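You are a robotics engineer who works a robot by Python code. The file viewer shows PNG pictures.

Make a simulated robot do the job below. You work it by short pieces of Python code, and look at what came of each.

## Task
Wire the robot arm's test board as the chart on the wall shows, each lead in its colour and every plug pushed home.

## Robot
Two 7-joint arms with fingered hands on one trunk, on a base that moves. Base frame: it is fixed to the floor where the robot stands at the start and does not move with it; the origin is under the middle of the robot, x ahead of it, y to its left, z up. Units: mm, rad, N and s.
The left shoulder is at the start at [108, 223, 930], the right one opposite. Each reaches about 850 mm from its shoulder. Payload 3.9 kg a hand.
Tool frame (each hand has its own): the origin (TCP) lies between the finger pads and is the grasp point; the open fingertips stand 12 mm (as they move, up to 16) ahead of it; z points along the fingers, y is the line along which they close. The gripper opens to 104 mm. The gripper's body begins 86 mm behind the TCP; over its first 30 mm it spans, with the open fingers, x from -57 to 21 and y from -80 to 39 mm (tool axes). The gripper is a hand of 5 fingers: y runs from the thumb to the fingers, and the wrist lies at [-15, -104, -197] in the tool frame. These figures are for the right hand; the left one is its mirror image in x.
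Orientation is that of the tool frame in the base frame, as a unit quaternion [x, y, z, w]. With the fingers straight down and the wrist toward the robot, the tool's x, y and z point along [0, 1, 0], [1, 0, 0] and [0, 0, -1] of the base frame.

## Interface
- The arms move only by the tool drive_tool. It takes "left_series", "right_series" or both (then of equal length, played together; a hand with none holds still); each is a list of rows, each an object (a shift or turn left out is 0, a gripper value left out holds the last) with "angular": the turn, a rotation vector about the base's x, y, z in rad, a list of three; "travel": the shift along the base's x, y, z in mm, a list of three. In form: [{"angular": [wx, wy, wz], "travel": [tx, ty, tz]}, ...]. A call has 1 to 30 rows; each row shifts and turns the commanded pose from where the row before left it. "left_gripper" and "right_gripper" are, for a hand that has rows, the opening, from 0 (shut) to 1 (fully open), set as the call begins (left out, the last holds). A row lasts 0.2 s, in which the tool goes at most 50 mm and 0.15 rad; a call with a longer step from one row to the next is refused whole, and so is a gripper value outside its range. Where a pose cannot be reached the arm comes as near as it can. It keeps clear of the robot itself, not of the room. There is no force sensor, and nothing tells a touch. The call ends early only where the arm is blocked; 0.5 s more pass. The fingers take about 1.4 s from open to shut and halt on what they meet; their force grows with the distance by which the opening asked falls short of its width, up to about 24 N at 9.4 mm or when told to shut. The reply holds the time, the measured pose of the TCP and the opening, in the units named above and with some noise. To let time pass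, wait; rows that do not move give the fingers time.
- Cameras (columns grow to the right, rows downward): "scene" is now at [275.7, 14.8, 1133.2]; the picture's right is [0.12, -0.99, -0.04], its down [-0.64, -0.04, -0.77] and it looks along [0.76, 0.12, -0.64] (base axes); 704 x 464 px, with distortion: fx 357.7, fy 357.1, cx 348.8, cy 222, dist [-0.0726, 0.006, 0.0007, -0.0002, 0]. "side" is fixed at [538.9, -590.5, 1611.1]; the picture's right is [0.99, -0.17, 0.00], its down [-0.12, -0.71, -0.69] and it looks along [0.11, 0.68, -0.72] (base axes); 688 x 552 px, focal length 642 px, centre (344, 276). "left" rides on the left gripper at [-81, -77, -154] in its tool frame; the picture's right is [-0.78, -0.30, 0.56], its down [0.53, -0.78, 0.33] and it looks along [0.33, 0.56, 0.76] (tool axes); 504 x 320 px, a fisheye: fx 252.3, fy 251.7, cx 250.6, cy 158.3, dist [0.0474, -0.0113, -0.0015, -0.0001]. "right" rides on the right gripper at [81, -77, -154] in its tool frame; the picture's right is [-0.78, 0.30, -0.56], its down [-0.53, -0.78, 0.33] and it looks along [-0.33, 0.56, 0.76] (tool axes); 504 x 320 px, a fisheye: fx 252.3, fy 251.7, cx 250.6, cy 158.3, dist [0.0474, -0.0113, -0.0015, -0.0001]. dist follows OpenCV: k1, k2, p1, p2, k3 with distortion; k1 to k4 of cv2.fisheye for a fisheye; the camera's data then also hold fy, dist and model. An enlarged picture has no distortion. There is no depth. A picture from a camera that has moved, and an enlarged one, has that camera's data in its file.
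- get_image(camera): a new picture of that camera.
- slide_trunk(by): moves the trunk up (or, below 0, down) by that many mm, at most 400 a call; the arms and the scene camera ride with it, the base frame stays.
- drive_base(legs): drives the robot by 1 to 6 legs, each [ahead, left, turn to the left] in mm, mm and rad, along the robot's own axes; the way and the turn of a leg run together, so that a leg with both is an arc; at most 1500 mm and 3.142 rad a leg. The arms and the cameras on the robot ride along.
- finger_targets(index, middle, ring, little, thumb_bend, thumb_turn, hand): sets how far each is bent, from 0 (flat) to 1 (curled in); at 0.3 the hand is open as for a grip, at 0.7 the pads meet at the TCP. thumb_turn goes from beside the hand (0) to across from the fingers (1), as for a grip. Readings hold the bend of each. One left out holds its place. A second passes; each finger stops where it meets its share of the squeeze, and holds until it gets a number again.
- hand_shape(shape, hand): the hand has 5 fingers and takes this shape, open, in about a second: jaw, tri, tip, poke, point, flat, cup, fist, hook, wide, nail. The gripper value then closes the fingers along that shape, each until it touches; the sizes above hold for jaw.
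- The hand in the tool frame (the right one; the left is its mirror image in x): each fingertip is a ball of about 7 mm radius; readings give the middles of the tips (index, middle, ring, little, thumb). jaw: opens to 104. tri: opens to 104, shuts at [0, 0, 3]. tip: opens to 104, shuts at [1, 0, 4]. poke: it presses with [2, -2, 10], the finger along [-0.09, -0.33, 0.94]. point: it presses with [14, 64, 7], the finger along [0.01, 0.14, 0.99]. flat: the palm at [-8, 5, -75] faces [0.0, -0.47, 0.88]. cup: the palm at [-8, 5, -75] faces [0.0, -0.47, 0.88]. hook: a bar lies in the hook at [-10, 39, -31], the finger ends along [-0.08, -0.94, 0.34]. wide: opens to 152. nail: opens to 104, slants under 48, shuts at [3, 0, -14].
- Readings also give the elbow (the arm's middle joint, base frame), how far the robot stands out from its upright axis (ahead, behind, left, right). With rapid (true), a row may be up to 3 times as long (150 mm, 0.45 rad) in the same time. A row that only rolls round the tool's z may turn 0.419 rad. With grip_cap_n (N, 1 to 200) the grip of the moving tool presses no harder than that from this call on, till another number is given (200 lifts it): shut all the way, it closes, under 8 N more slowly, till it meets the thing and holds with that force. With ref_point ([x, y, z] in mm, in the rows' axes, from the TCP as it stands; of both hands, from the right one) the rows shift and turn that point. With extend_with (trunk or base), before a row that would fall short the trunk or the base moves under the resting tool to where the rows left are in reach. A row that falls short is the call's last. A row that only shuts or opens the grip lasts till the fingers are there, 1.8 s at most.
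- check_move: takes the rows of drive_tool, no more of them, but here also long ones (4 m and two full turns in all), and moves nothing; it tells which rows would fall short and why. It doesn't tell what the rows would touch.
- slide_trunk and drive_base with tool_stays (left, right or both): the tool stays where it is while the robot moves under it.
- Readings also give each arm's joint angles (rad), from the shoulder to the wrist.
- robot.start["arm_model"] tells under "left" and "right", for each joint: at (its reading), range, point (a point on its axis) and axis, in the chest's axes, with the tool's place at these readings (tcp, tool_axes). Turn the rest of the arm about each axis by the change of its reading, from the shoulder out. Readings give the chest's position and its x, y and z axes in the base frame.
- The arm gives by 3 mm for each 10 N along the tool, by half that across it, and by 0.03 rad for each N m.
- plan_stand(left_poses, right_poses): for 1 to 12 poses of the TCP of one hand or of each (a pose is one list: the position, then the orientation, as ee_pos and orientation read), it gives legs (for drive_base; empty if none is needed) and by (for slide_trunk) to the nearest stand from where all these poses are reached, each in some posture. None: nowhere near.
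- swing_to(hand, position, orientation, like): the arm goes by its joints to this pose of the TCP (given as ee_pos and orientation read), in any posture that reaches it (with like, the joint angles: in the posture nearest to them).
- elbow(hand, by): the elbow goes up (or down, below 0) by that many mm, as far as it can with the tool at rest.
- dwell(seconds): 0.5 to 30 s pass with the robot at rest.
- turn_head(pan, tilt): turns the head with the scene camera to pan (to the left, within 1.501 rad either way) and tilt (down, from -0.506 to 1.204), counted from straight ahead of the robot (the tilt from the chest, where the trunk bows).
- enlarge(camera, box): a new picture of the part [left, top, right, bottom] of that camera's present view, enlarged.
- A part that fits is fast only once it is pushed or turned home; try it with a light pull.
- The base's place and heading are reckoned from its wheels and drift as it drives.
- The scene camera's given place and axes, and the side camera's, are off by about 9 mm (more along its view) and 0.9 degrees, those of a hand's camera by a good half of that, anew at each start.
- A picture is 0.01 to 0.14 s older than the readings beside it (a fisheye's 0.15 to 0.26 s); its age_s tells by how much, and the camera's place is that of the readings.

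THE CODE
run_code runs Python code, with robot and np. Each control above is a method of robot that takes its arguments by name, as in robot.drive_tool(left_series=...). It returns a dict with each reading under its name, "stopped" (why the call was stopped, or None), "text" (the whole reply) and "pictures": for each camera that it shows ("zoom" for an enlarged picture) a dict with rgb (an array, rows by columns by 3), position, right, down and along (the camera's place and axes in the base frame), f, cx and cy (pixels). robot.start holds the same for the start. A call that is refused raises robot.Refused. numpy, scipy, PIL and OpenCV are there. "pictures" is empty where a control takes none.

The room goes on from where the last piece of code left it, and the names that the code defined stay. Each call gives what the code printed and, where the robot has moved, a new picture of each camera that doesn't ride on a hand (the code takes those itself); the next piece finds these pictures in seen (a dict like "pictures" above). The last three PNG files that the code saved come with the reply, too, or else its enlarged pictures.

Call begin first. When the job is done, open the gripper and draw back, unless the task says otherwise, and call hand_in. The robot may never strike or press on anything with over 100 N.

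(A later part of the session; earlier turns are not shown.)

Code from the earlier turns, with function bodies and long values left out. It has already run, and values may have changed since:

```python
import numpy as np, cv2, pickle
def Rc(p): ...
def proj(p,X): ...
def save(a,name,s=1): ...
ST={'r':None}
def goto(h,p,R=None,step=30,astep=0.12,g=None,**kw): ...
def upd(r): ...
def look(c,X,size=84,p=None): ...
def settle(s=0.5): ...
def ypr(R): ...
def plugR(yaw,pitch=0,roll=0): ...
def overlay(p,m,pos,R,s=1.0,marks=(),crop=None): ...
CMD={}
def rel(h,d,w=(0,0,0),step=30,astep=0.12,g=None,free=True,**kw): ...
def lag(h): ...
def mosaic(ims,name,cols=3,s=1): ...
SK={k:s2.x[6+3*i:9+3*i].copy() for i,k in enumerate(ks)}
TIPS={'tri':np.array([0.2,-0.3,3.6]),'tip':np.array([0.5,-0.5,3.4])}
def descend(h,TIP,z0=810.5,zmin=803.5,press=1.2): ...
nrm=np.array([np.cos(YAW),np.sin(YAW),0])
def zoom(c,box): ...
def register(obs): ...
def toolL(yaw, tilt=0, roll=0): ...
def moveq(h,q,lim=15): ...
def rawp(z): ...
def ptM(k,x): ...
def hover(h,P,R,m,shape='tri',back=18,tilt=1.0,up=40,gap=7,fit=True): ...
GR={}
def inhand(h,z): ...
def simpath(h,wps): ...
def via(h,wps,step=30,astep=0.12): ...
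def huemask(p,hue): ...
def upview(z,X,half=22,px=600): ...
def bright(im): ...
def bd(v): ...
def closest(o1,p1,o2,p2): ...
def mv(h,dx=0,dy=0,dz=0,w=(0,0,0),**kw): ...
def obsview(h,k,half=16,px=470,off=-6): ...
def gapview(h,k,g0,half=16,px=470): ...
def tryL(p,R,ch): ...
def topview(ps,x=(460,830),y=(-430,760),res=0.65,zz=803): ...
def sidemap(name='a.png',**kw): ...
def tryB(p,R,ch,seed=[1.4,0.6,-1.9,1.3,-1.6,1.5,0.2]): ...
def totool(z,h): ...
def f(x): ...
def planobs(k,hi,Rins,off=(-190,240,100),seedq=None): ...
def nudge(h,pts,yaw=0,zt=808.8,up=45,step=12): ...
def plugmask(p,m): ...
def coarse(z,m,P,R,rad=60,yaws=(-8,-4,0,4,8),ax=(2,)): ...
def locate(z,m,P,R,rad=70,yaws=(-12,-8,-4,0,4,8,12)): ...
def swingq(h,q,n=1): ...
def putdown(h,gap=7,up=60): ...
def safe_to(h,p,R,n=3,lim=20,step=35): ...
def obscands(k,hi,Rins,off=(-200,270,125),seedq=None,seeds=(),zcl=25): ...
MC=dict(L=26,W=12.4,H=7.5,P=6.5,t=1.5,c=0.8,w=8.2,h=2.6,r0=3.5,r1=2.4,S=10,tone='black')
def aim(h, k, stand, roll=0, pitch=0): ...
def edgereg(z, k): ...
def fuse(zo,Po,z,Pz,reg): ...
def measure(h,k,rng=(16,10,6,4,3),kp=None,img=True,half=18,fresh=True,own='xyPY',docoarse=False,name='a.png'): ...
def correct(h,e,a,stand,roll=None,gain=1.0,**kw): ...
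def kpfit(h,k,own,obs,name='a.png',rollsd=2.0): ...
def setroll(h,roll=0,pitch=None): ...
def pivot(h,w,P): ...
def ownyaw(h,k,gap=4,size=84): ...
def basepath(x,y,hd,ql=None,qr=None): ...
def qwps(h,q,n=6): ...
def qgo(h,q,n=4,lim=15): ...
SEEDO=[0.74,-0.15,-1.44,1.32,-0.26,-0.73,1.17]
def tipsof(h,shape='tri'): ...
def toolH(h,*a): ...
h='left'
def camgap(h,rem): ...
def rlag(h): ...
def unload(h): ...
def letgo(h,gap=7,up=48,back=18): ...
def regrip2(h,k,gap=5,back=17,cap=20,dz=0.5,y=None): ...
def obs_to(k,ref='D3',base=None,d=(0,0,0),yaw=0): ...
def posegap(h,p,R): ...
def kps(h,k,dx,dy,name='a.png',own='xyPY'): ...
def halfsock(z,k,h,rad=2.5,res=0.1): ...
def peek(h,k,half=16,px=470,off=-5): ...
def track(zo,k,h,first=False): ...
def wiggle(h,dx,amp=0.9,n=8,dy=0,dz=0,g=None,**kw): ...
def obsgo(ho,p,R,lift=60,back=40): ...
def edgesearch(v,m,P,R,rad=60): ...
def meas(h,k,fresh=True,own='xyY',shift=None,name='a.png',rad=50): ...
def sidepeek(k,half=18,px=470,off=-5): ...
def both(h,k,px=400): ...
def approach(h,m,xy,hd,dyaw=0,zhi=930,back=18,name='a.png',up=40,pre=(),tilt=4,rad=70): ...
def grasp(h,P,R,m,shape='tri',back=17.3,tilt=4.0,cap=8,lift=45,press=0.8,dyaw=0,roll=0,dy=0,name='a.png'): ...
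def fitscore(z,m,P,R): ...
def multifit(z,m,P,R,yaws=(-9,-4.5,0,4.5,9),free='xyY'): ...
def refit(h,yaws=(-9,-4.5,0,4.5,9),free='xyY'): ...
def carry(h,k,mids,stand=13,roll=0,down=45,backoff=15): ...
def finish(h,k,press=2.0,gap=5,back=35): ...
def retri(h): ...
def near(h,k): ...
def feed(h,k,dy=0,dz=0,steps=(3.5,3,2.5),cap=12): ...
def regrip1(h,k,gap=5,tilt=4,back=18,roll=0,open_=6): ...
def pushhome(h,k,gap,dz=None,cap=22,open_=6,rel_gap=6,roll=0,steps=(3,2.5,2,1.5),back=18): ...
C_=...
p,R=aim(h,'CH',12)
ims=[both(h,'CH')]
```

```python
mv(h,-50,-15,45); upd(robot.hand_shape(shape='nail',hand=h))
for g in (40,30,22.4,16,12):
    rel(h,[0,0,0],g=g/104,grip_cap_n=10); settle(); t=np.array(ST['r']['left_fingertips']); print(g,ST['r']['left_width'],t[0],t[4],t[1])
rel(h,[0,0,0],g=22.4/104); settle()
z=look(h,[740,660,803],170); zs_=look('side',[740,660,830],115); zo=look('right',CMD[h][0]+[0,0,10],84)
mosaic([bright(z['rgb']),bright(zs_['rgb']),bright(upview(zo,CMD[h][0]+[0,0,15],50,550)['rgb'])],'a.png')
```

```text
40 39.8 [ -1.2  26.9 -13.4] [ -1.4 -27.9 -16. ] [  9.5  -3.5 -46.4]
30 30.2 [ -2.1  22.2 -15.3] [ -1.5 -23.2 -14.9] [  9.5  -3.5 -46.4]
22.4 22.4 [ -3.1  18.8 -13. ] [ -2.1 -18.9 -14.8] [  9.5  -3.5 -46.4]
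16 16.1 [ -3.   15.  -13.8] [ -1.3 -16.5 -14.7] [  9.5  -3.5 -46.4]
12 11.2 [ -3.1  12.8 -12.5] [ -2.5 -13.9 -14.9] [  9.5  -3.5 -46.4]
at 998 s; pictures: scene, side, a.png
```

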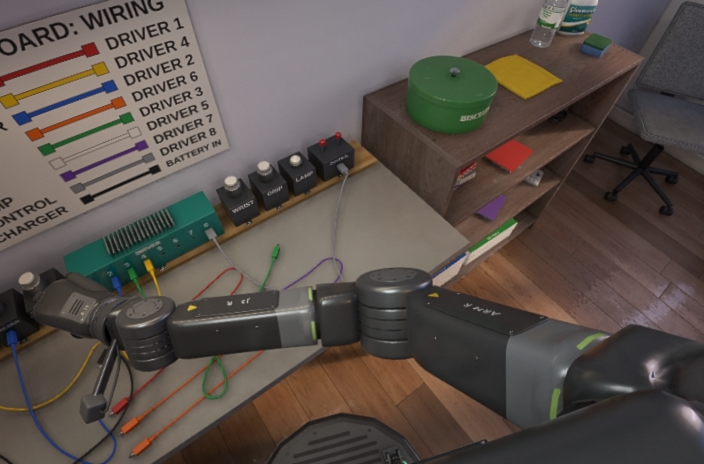

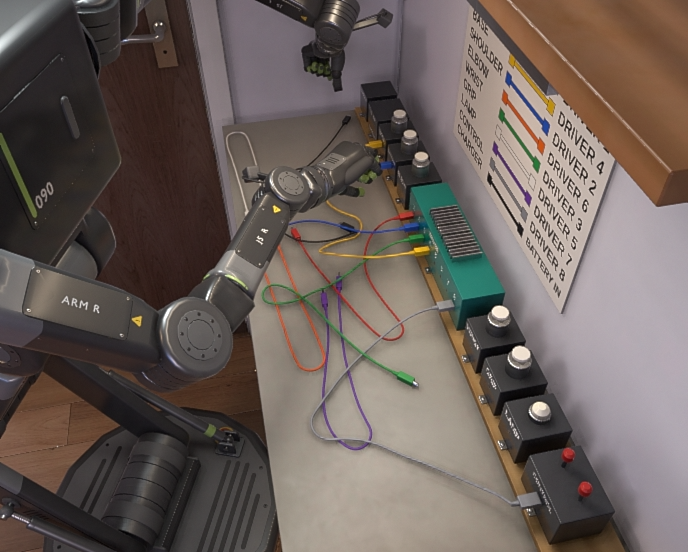

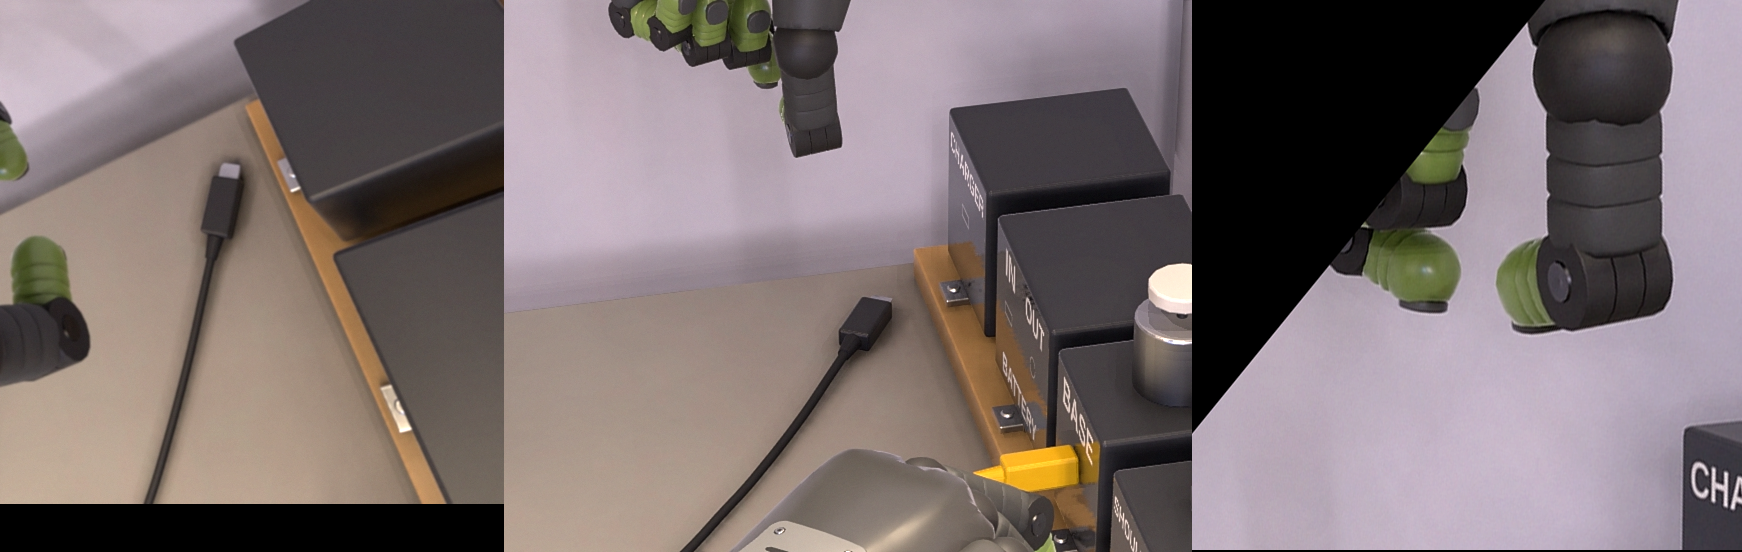

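```python
upd(robot.hand_shape(shape='tri',hand=h)); rel(h,[0,0,0],g=19/104,grip_cap_n=5); settle()
z=look(h,[745,660,803],100)
u=proj(z,[745,660,803]); Pg,Rg_=coarse(z,MC,np.array([750,668,802.75]),plugR(np.radians(50)),rad=110,yaws=(-15,-8,0,8,15))
P1,R1=multifit(z,MC,Pg,Rg_); save(overlay(dict(z,rgb=bright(z['rgb'])),MC,P1,R1,1.25),'a.png'); print(bd(P1-SK['CH']))
for dyaw,roll,tilt in ((0,0,2),(-10,0,2),(-10,-3,4)):
    Rg=toolL(np.radians(ypr(R1)[0]+dyaw),np.radians(tilt),np.radians(roll)); gp=P1+R1@[-17,0,0]; gp[2]=807; print(dyaw,roll,posegap(h,gp-Rg@tipsof(h),Rg))
```

```text
multifit 74 [752.01 678.51 802.75] [58.7 -0.   0. ]
[-34.35  10.98 -42.45]
0 0 [(6, 'back', 16), (8, 'boxes', 12), (9, 'boxes', -6), (10, 'boxes', 20), (11, 'boxes', -6), (14, 'boxes', 20), (15, 'back', 9)]
-10 0 [(8, 'boxes', 13), (9, 'boxes', -2), (10, 'boxes', 21), (11, 'boxes', -1), (14, 'boxes', 20), (15, 'back', 8)]
-10 -3 [(8, 'boxes', 18), (9, 'boxes', 4), (11, 'boxes', 2), (14, 'boxes', 20), (15, 'back', 19)]
at 1001 s; pictures: scene, side, a.png
```

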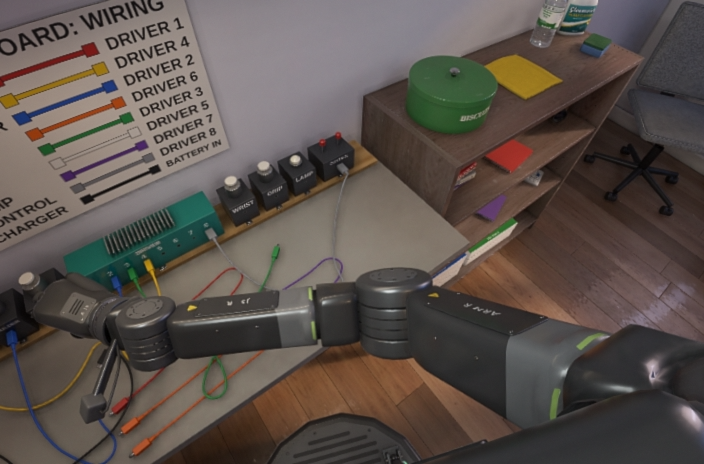

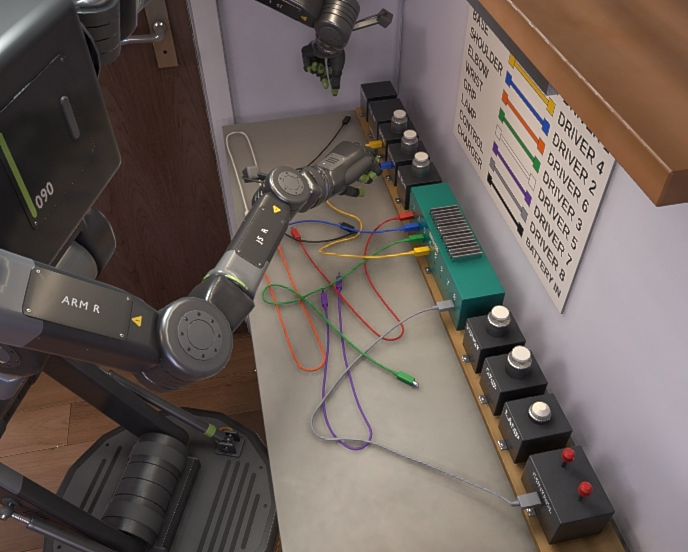

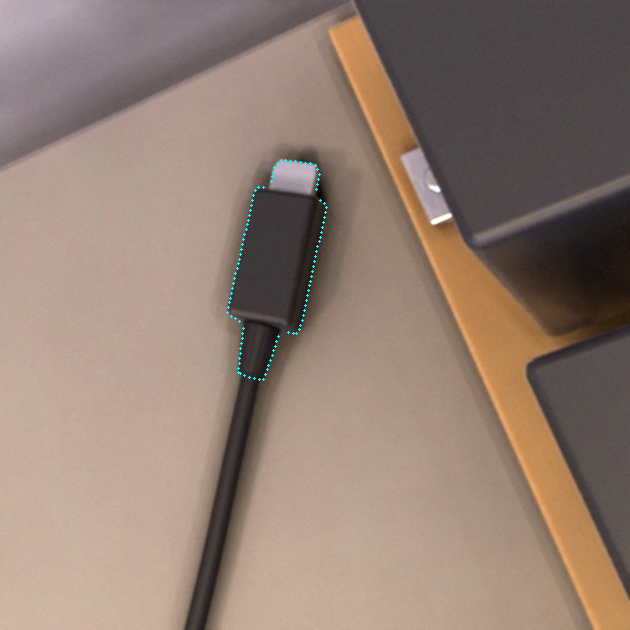

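```python
upd(robot.hand_shape(shape='poke',hand=h)); settle(); print(ST['r']['left_fingertips'][0])
c=P1+R1@[-12,0,0]
nudge(h,[c[:2],(715,652),(688,640)],yaw=np.radians(10),zt=814.6,up=45,step=8)
settle(); z=look(h,[690,640,803],170); save(bright(z['rgb']),'a.png',1.25)
```

```text
[-2.7, -5.9, 0.3]
[(204, (28, 'back'), np.float64(0.0))] [ 1.27  1.44 -1.82  1.25 -2.06  1.31 -1.01] ['every row is in reach']
lag [ 0.11 -0.6   1.3 ]
at 1012 s; pictures: scene, side, a.png
```

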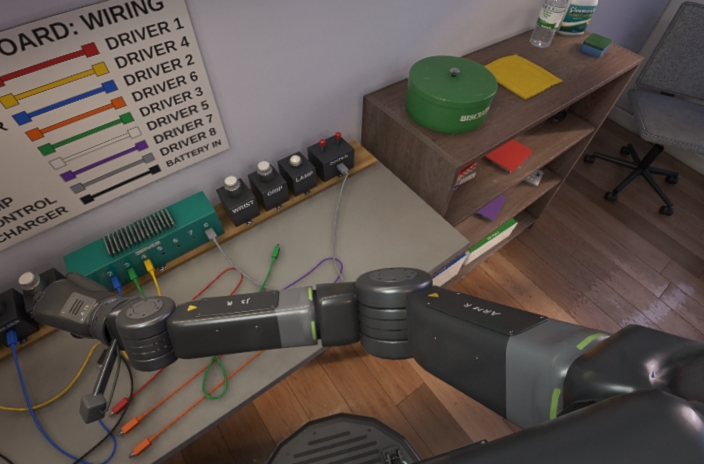

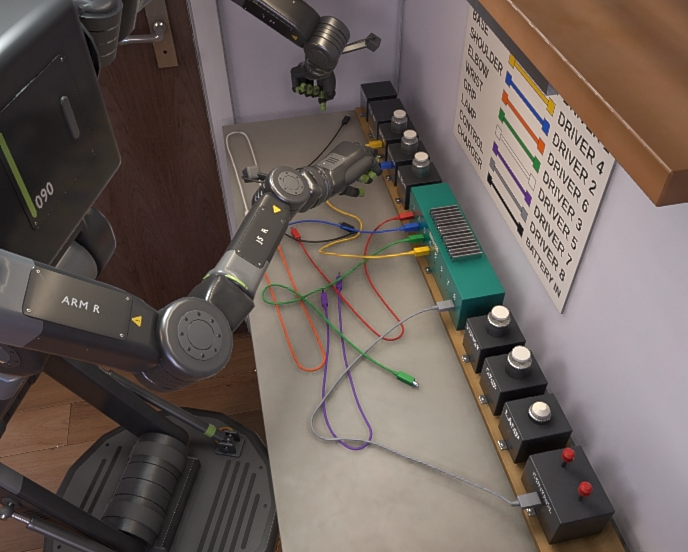

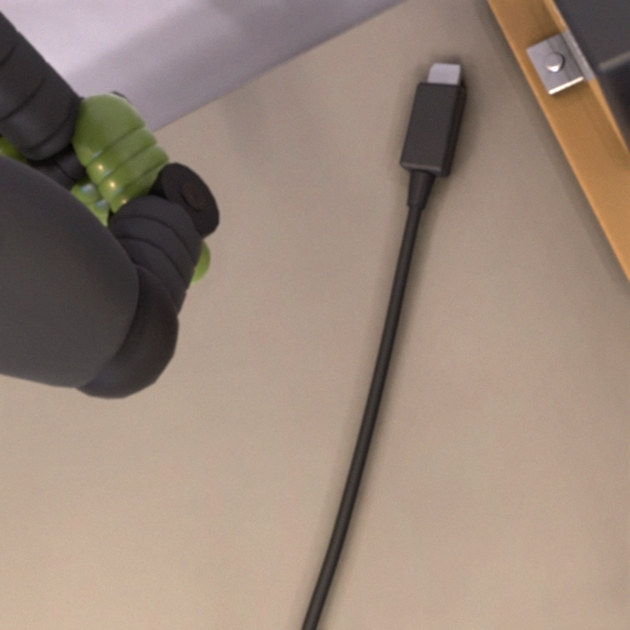

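```python
Rn=toolL(np.radians(10),0.0); t=np.mean([upd(robot.dwell(seconds=0.5))['left_fingertips'][0] for _ in range(3)],0); print(t)
P_=lambda xy,z:np.array([xy[0],xy[1],z])-Rn@t
goto(h,P_(c,850),Rn); goto(h,P_(c,820),Rn,step=10); L=[]
for zt in np.arange(817,808,-1.5):
    goto(h,P_(c,zt),Rn,free=False); L.append((zt,round(lag(h)[2],1)))
    if lag(h)[2]>2.2: break
print(L); settle(); zs_=look('side',[*c[:2],810],115); zo=look('right',[*c[:2],810],84)
mosaic([bright(upview(zs_,[*c[:2],812],28,550)['rgb']),bright(upview(zo,[*c[:2],812],28,550)['rgb'])],'a.png')
```

```text
[-3.7 -7.6 -0.4]
[(np.float64(817.0), np.float64(0.4)), (np.float64(815.5), np.float64(1.3)), (np.float64(814.0), np.float64(0.7)), (np.float64(812.5), np.float64(3.7))]
at 1020 s; pictures: scene, side, a.png
```

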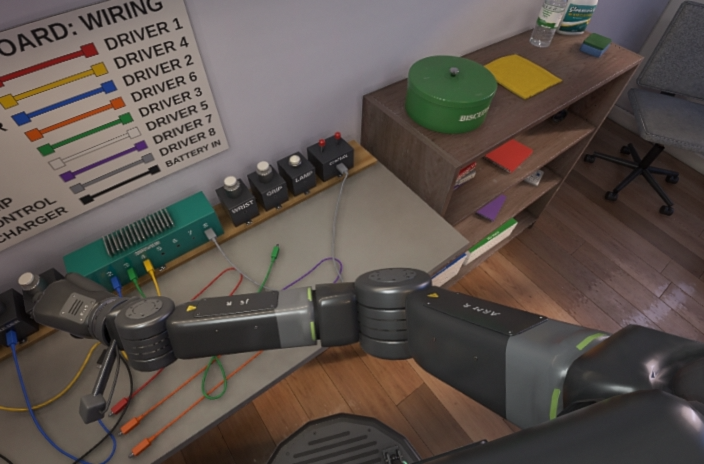

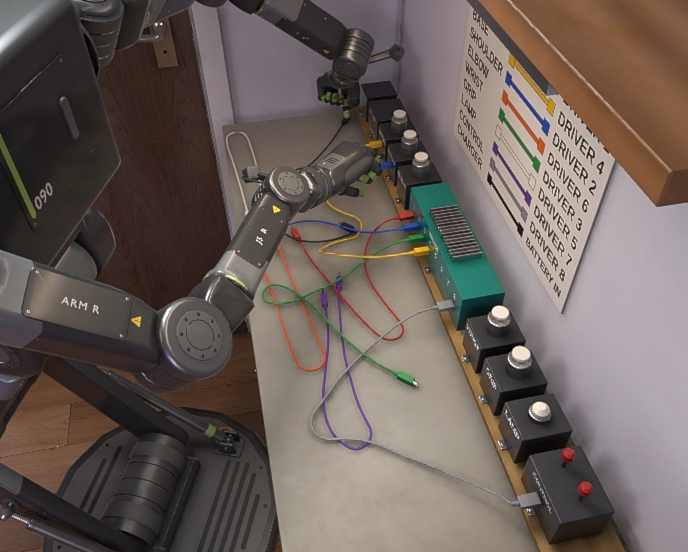

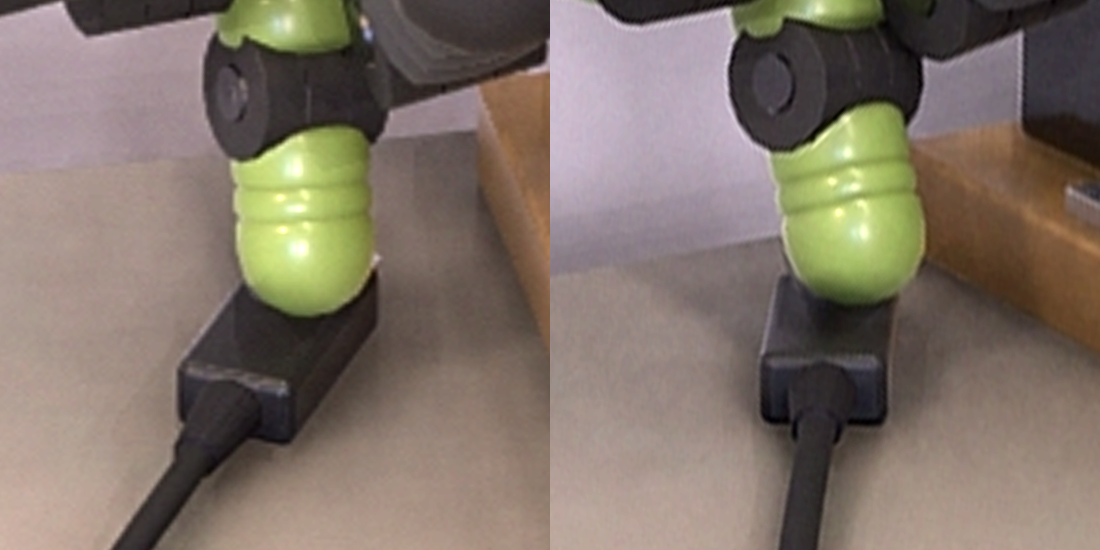

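```python
rel(h,[-20,-10,0],step=4,free=False); settle(); zs_=look('side',[*c[:2],810],115); ims=[bright(upview(zs_,[c[0]-20,c[1]-10,812],35,500)['rgb'])]; print(lag(h))
rel(h,[-35,-17,0],step=5,free=False); settle(); zs_=look('side',[c[0]-55,c[1]-27,810],115); ims.append(bright(upview(zs_,[c[0]-55,c[1]-27,812],35,500)['rgb'])); print(lag(h))
mosaic(ims,'a.png')
```

```text
[ 0.09 -1.4   0.4 ]
[ 0.49 -2.    0.4 ]
at 1025 s; pictures: scene, side, a.png
```

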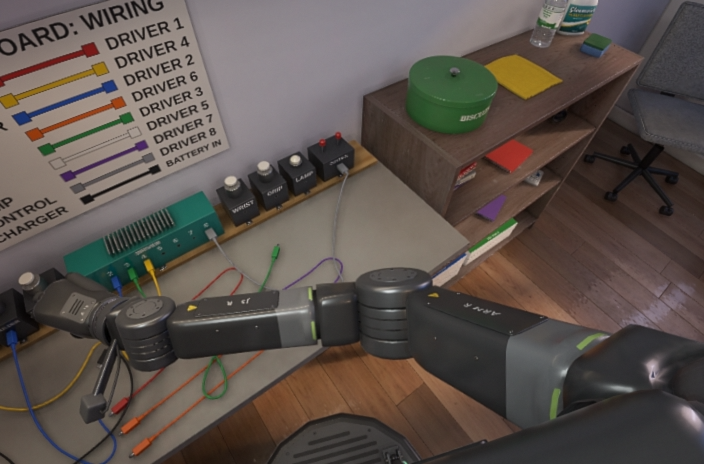

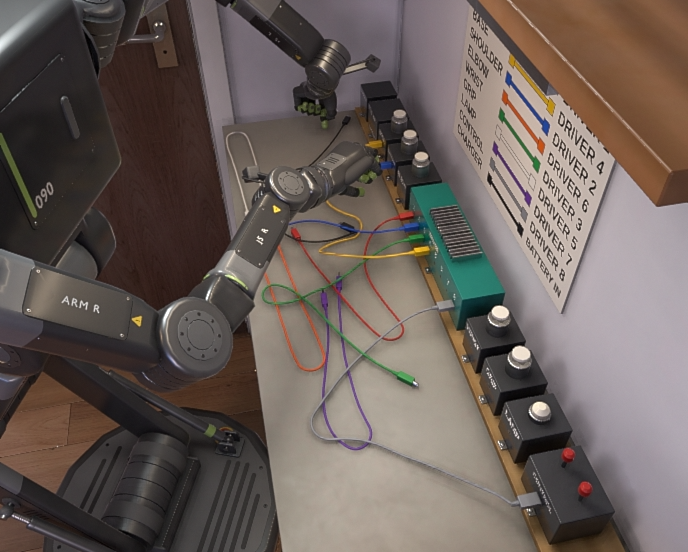

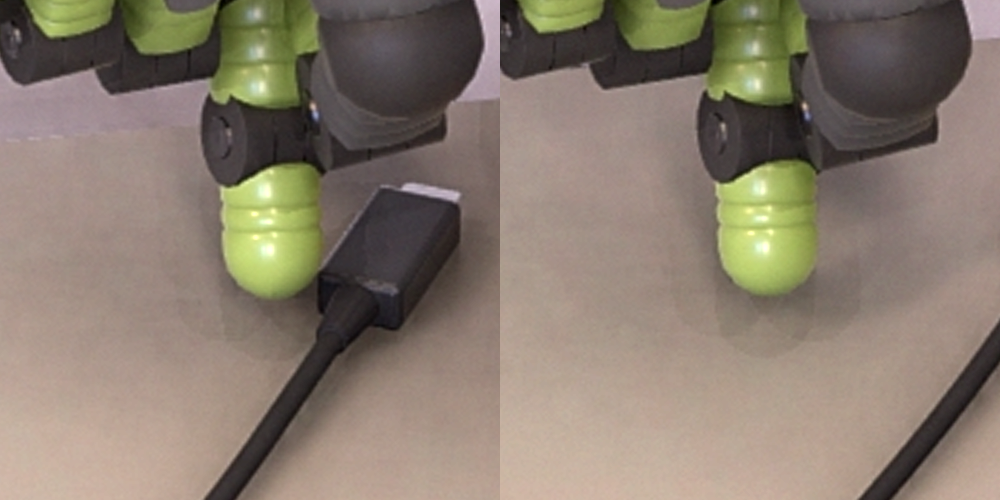

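```python
rel(h,[0,0,35],step=15)
s=np.array([749,646.]); goto(h,P_(s,848),Rn); goto(h,P_(s,815),Rn,step=10); goto(h,P_(s,808.8),Rn,step=3,free=False); print(lag(h))
zs_=look('side',[735,655,805],115); ims=[bright(upview(zs_,[735,655,808],40,500)['rgb'])]
goto(h,P_((725,653),808.8),Rn,step=4,free=False); zs_=look('side',[735,655,805],115); ims.append(bright(upview(zs_,[735,655,808],40,500)['rgb'])); print(lag(h))
mosaic(ims,'a.png')
```

```text
[-0.64 -0.04 -0.5 ]
[-0.24 -1.04  0.  ]
at 1032 s; pictures: scene, side, a.png
```

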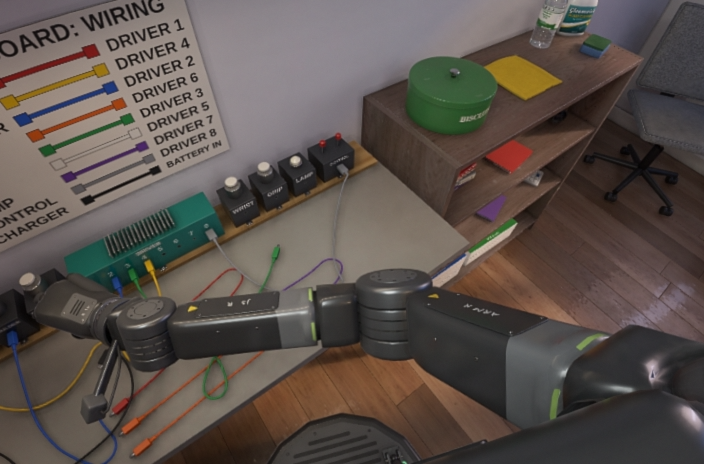

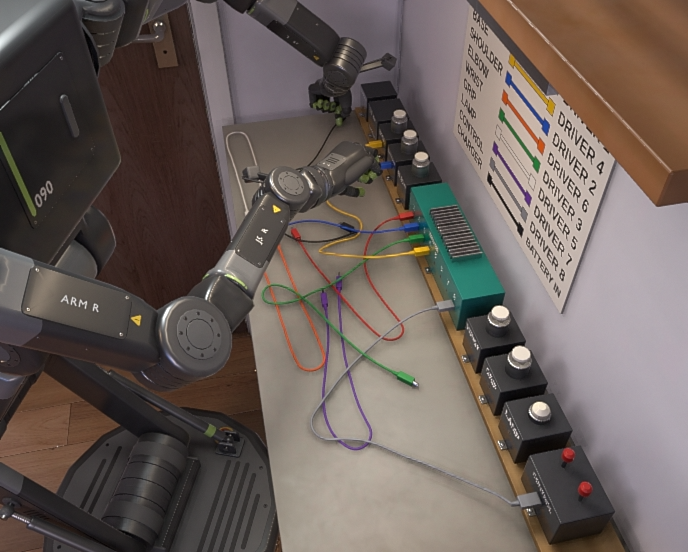

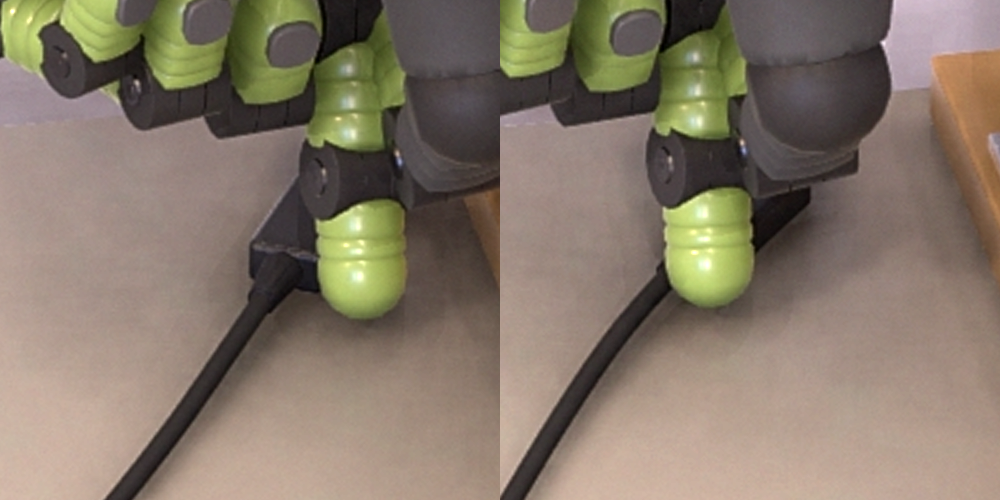

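```python
goto(h,P_((700,663),808.8),Rn,step=4,free=False); rel(h,[2,-3,8],step=5,free=False); rel(h,[-10,0,45],step=15)
upd(robot.hand_shape(shape='nail',hand=h)); rel(h,[0,0,0],g=22.4/104,grip_cap_n=5); settle()
z=look(h,[715,675,803],100)
Pg,Rg_=coarse(z,MC,np.array([728,685,802.75]),plugR(np.radians(30)),rad=110,yaws=(-20,-10,0,10,20,30))
P1,R1=multifit(z,MC,Pg,Rg_); save(overlay(dict(z,rgb=bright(z['rgb'])),MC,P1,R1,1.25),'a.png'); print(bd(P1-SK['CH']))
```

```text
multifit 105 [713.77 699.43 802.75] [64.4 -0.   0. ]
[-71.94  33.06 -42.45]
at 1040 s; pictures: scene, side, a.png
```

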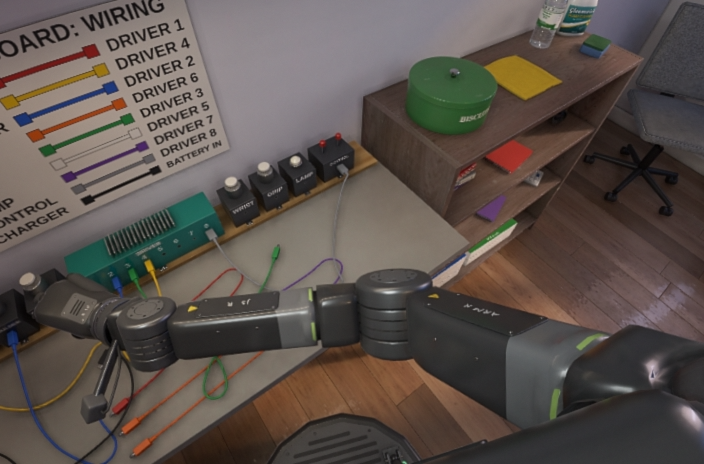

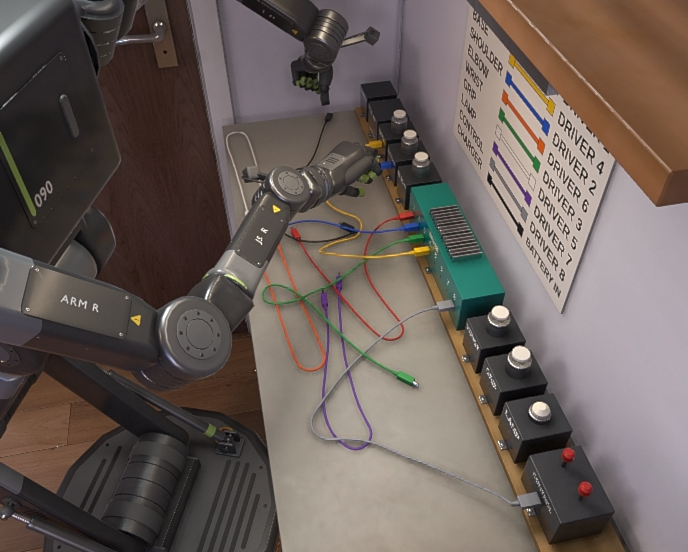

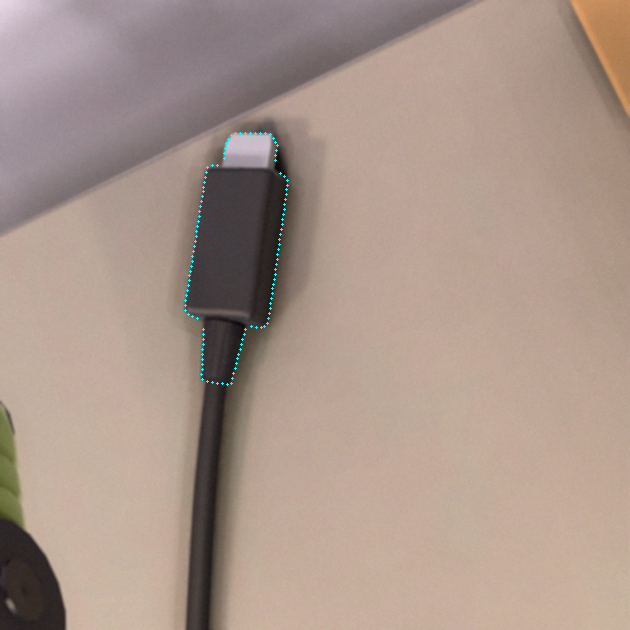

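```python
TIPS['nail']=np.array([2.5,-0.3,-14.0])
Rg=toolL(np.radians(ypr(R1)[0]),np.radians(3)); gp=P1+R1@[-16,0,0]; gp[2]=807; T=Rg@tipsof(h,'nail'); print(posegap(h,gp-T,Rg))
wps=[(gp+[0,0,45]-T-R1[:,0]*4,Rg)]
if simpath(h,wps):
    via(h,wps,step=20); settle(); z=look(h,P1+R1@[-12,0,0],84); P1,R1=multifit(z,MC,P1,R1,yaws=(-3,0,3))
    zs_=look('side',gp+[0,0,40],115)
    mosaic([overlay(dict(z,rgb=bright(z['rgb'])),MC,P1,R1,1.25),bright(zs_['rgb'])],'a.png')
```

```text
[(7, 'boxes', 18), (8, 'boxes', 7), (9, 'boxes', 23), (15, 'left', 10)]
[(202, (14, 'left'), np.float64(0.1))] [ 1.08  1.23 -1.64  0.77 -1.67  1.6  -0.51] ['every row is in reach']
multifit 115 [712.93 698.95 802.75] [64.4 -0.   0. ]
at 1042 s; pictures: scene, side, a.png
```

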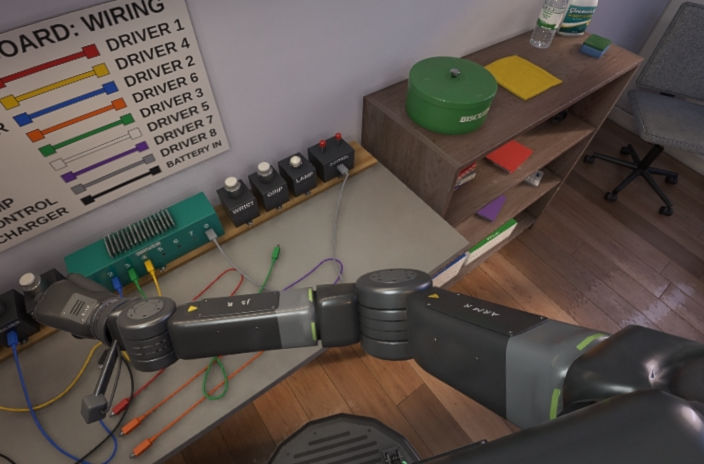

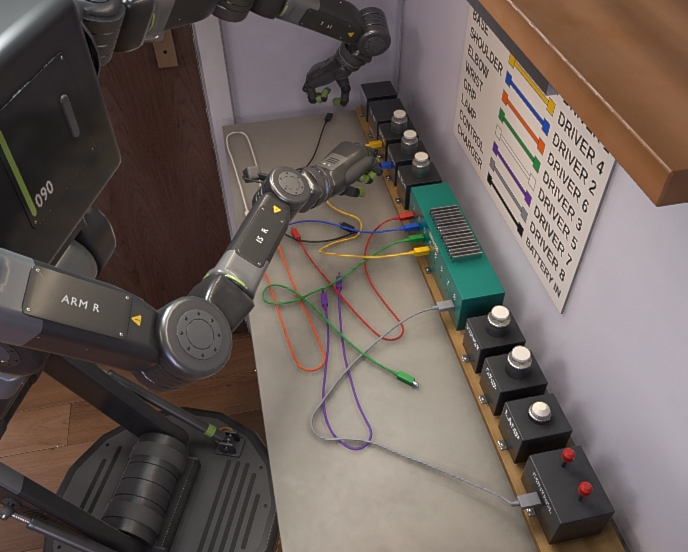

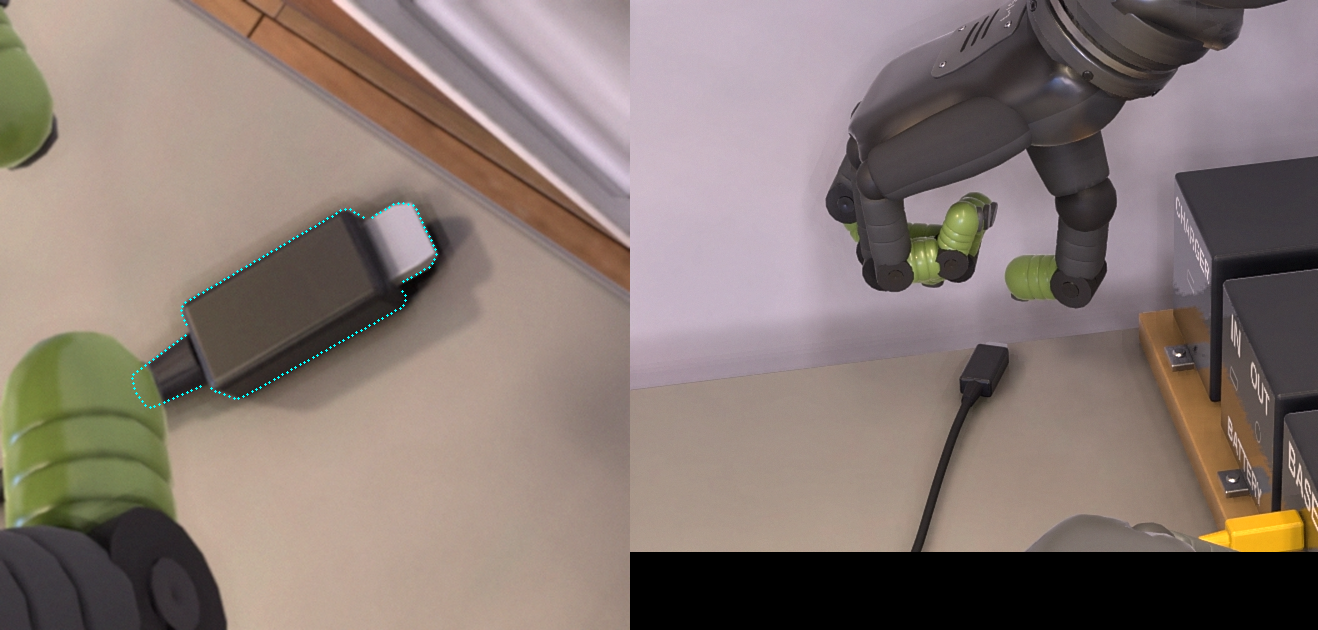

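```python
def graspnail(h,P,R,m,back=16,tilt=3,cap=5,lift=32,press=0.6,dyaw=0):
    yaw=np.radians(ypr(R)[0]+dyaw); Rg=toolH(h,yaw,np.radians(tilt)); TIP=tipsof(h,'nail'); gp=P+R@[-back,0,0]; gp[2]=830
    goto(h,gp-Rg@TIP,Rg); zc=descend(h,TIP,z0=813.5,zmin=805,press=press)
    zs_=look('side',P,115); ims=[bright(upview(zs_,P+R@[-12,0,5],35,500)['rgb'])]
    rel(h,[0,0,0],g=0.0,grip_cap_n=cap); settle(); zb=look(h,P+R@[-12,0,0],84)
    P2,R2=multifit(zb,m,P,plugR(yaw),yaws=(-4,0,4)); GR[h]=dict(m=m,p=Rc(zb).T@(P2-zb['position']),R=Rc(zb).T@R2); print('width',ST['r'][h+'_width'])
    rel(h,[0,0,lift],step=8); im=refit(h,yaws=(-4,0,4)); print('width',ST['r'][h+'_width'])
    zs_=look('side',P+[0,0,lift],115); ims.append(bright(upview(zs_,P+R@[-12,0,lift+3],25,500)['rgb']))
    mosaic([overlay(dict(zb,rgb=bright(zb['rgb'])),m,P2,R2,1.25),im]+ims,'a.png',cols=2)
graspnail(h,P1,R1,MC)
```

```text
descend [(812.0, 0.9), (810.5, 2.5), (809.0, 0.5), (807.5, -0.2), (806.0, 0.9), (804.5, 2.3)] contact 806.8499999999999
multifit 119 [714.22 698.85 802.75] [64. -0.  0.]
width 11.1
multifit 157 [713.55 699.51 835.35] [64.4  0.   0. ]
[  8.27  18.44 183.44]
width 8.7
at 1052 s; pictures: scene, side, a.png
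```

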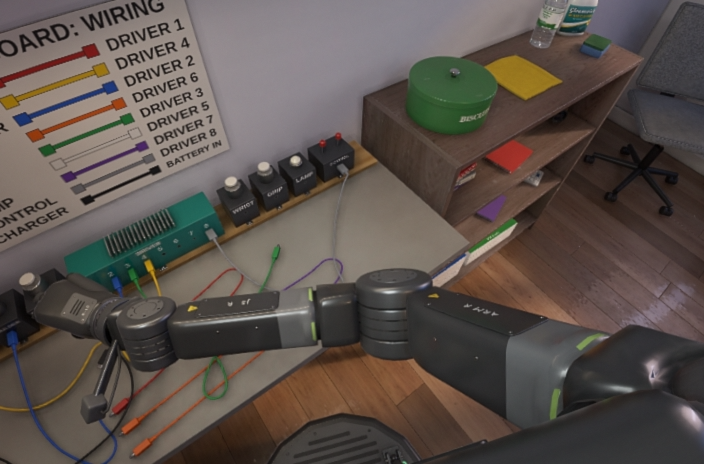

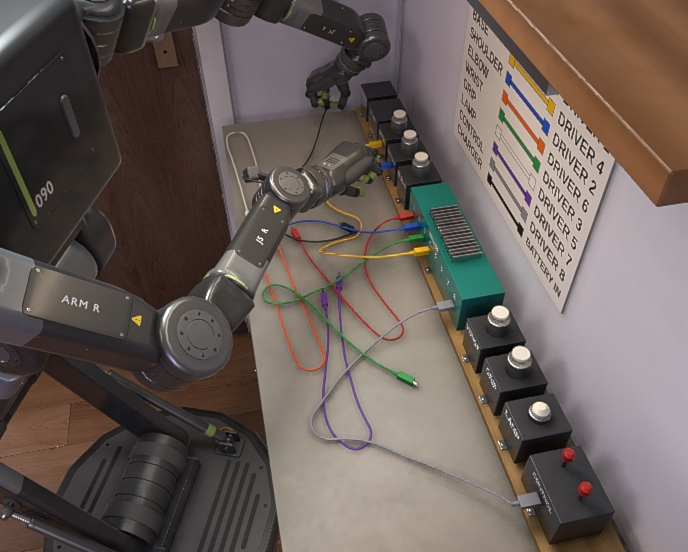

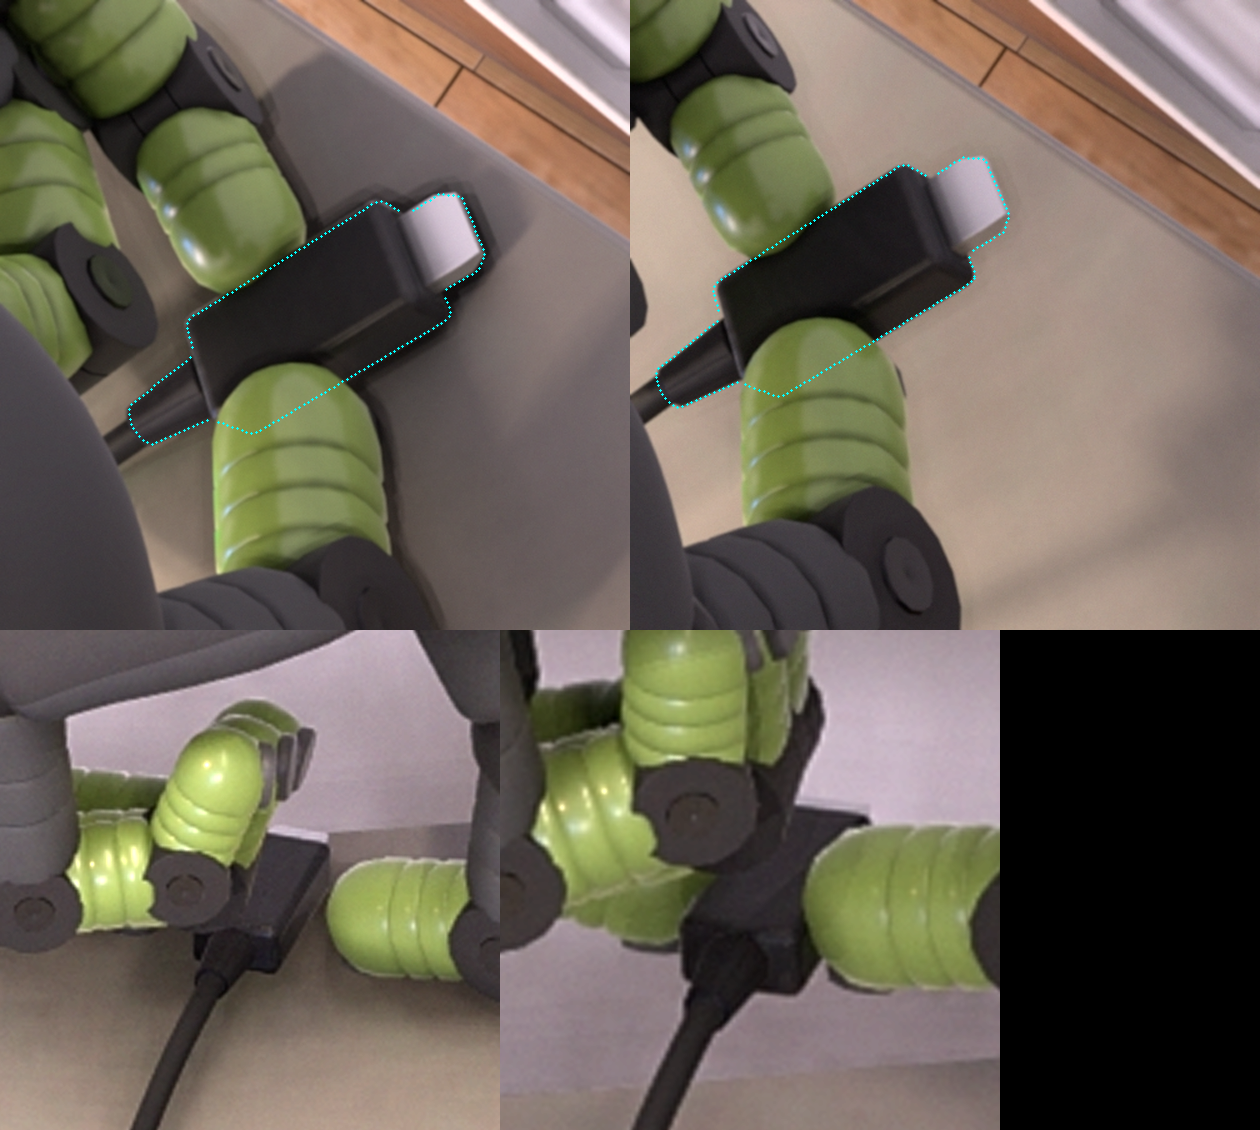

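```python
p,R=aim(h,'CH',14); print(posegap(h,p+nrm*20,R))
wps=[(np.array([705,660,850.]),toolL(np.radians(40),0.05)),(p-nrm*20+[0,0,10],R),(p,R)]
if simpath(h,wps): via(h,wps,step=15,astep=0.1)
im=refit(h,yaws=(-3,0,3)); print(ST['r']['left_width'])
mosaic([im,sidepeek('CH',half=30,px=630,off=-12)],'a.png')
C_=obscands('CH','left',R,off=(-70,350,100),seeds=[SEEDO,[0.87,-0.11,-1.44,1.16,0.69,-0.05,2.0],[0.87,-0.11,-1.44,1.16,0.69,-0.05,-1.8],[1.2,0,-1.5,1.0,0,-0.8,2.5],[1.2,0,-1.5,1.0,0,0.5,-2.5]],zcl=45)
```

```text
[(9, 'boxes', 13), (10, 'boxes', -2), (11, 'boxes', 3), (12, 'boxes', -4), (14, 'boxes', -5), (15, 'back', 23)]
[(202, (25, 'left'), np.float64(0.0)), (191, (48, 'back'), np.float64(0.0)), (192, (28, 'boxes'), np.float64(0.1))] [ 1.14  1.45 -1.77  1.3  -2.15  1.16 -0.99] ['every row is in reach']
multifit 150 [764.91 666.25 845.29] [ 2.8  0.  -0. ]
[  8.15  18.2  183.64]
8.7
  [ 0.81 -0.24 -1.44  1.25 -0.25 -0.52  0.93] 12.8 cam [-251. -404.  140.] [-37. -23.] gap 206.0 tcp [727. 281. 924.] rot 0.03
  [ 0.8  -0.16 -1.47  1.31 -0.26 -0.48  1.13] 13.9 cam [-260. -426.  141.] [-37. -19.] gap 228.0 tcp [712. 267. 912.] rot 0.18
  [ 0.83 -0.29 -1.49  1.17  1.8  -0.68  2.14] 6.4 cam [-139. -444.  134.] [-37. -17.] gap 170.0 tcp [566. 384. 957.] rot 3.07
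  [ 1.04 -0.17 -1.51  1.3   0.9  -0.01 -1.28] 11.7 cam [-192. -496.  117.] [-24. -23.] gap 170.0 tcp [ 728.  299. 1034.] rot 1.41
  [ 1.01 -0.24 -1.6   1.13  0.06 -0.39  1.31] 11.2 cam [-217. -422.  175.] [-37. -15.] gap 216.0 tcp [735. 284. 913.] rot 0.4
  [ 0.9  -0.32 -1.64  0.93 -0.35  0.53 -1.98] 7.6 cam [-103. -473.  118.] [-16. -23.] gap 144.0 tcp [626. 369. 976.] rot 3.07
  ins q [ 1.34  1.48 -1.97  1.35 -2.15  1.17 -0.98] 0.0
at 1055 s; pictures: scene, side, a.png
```

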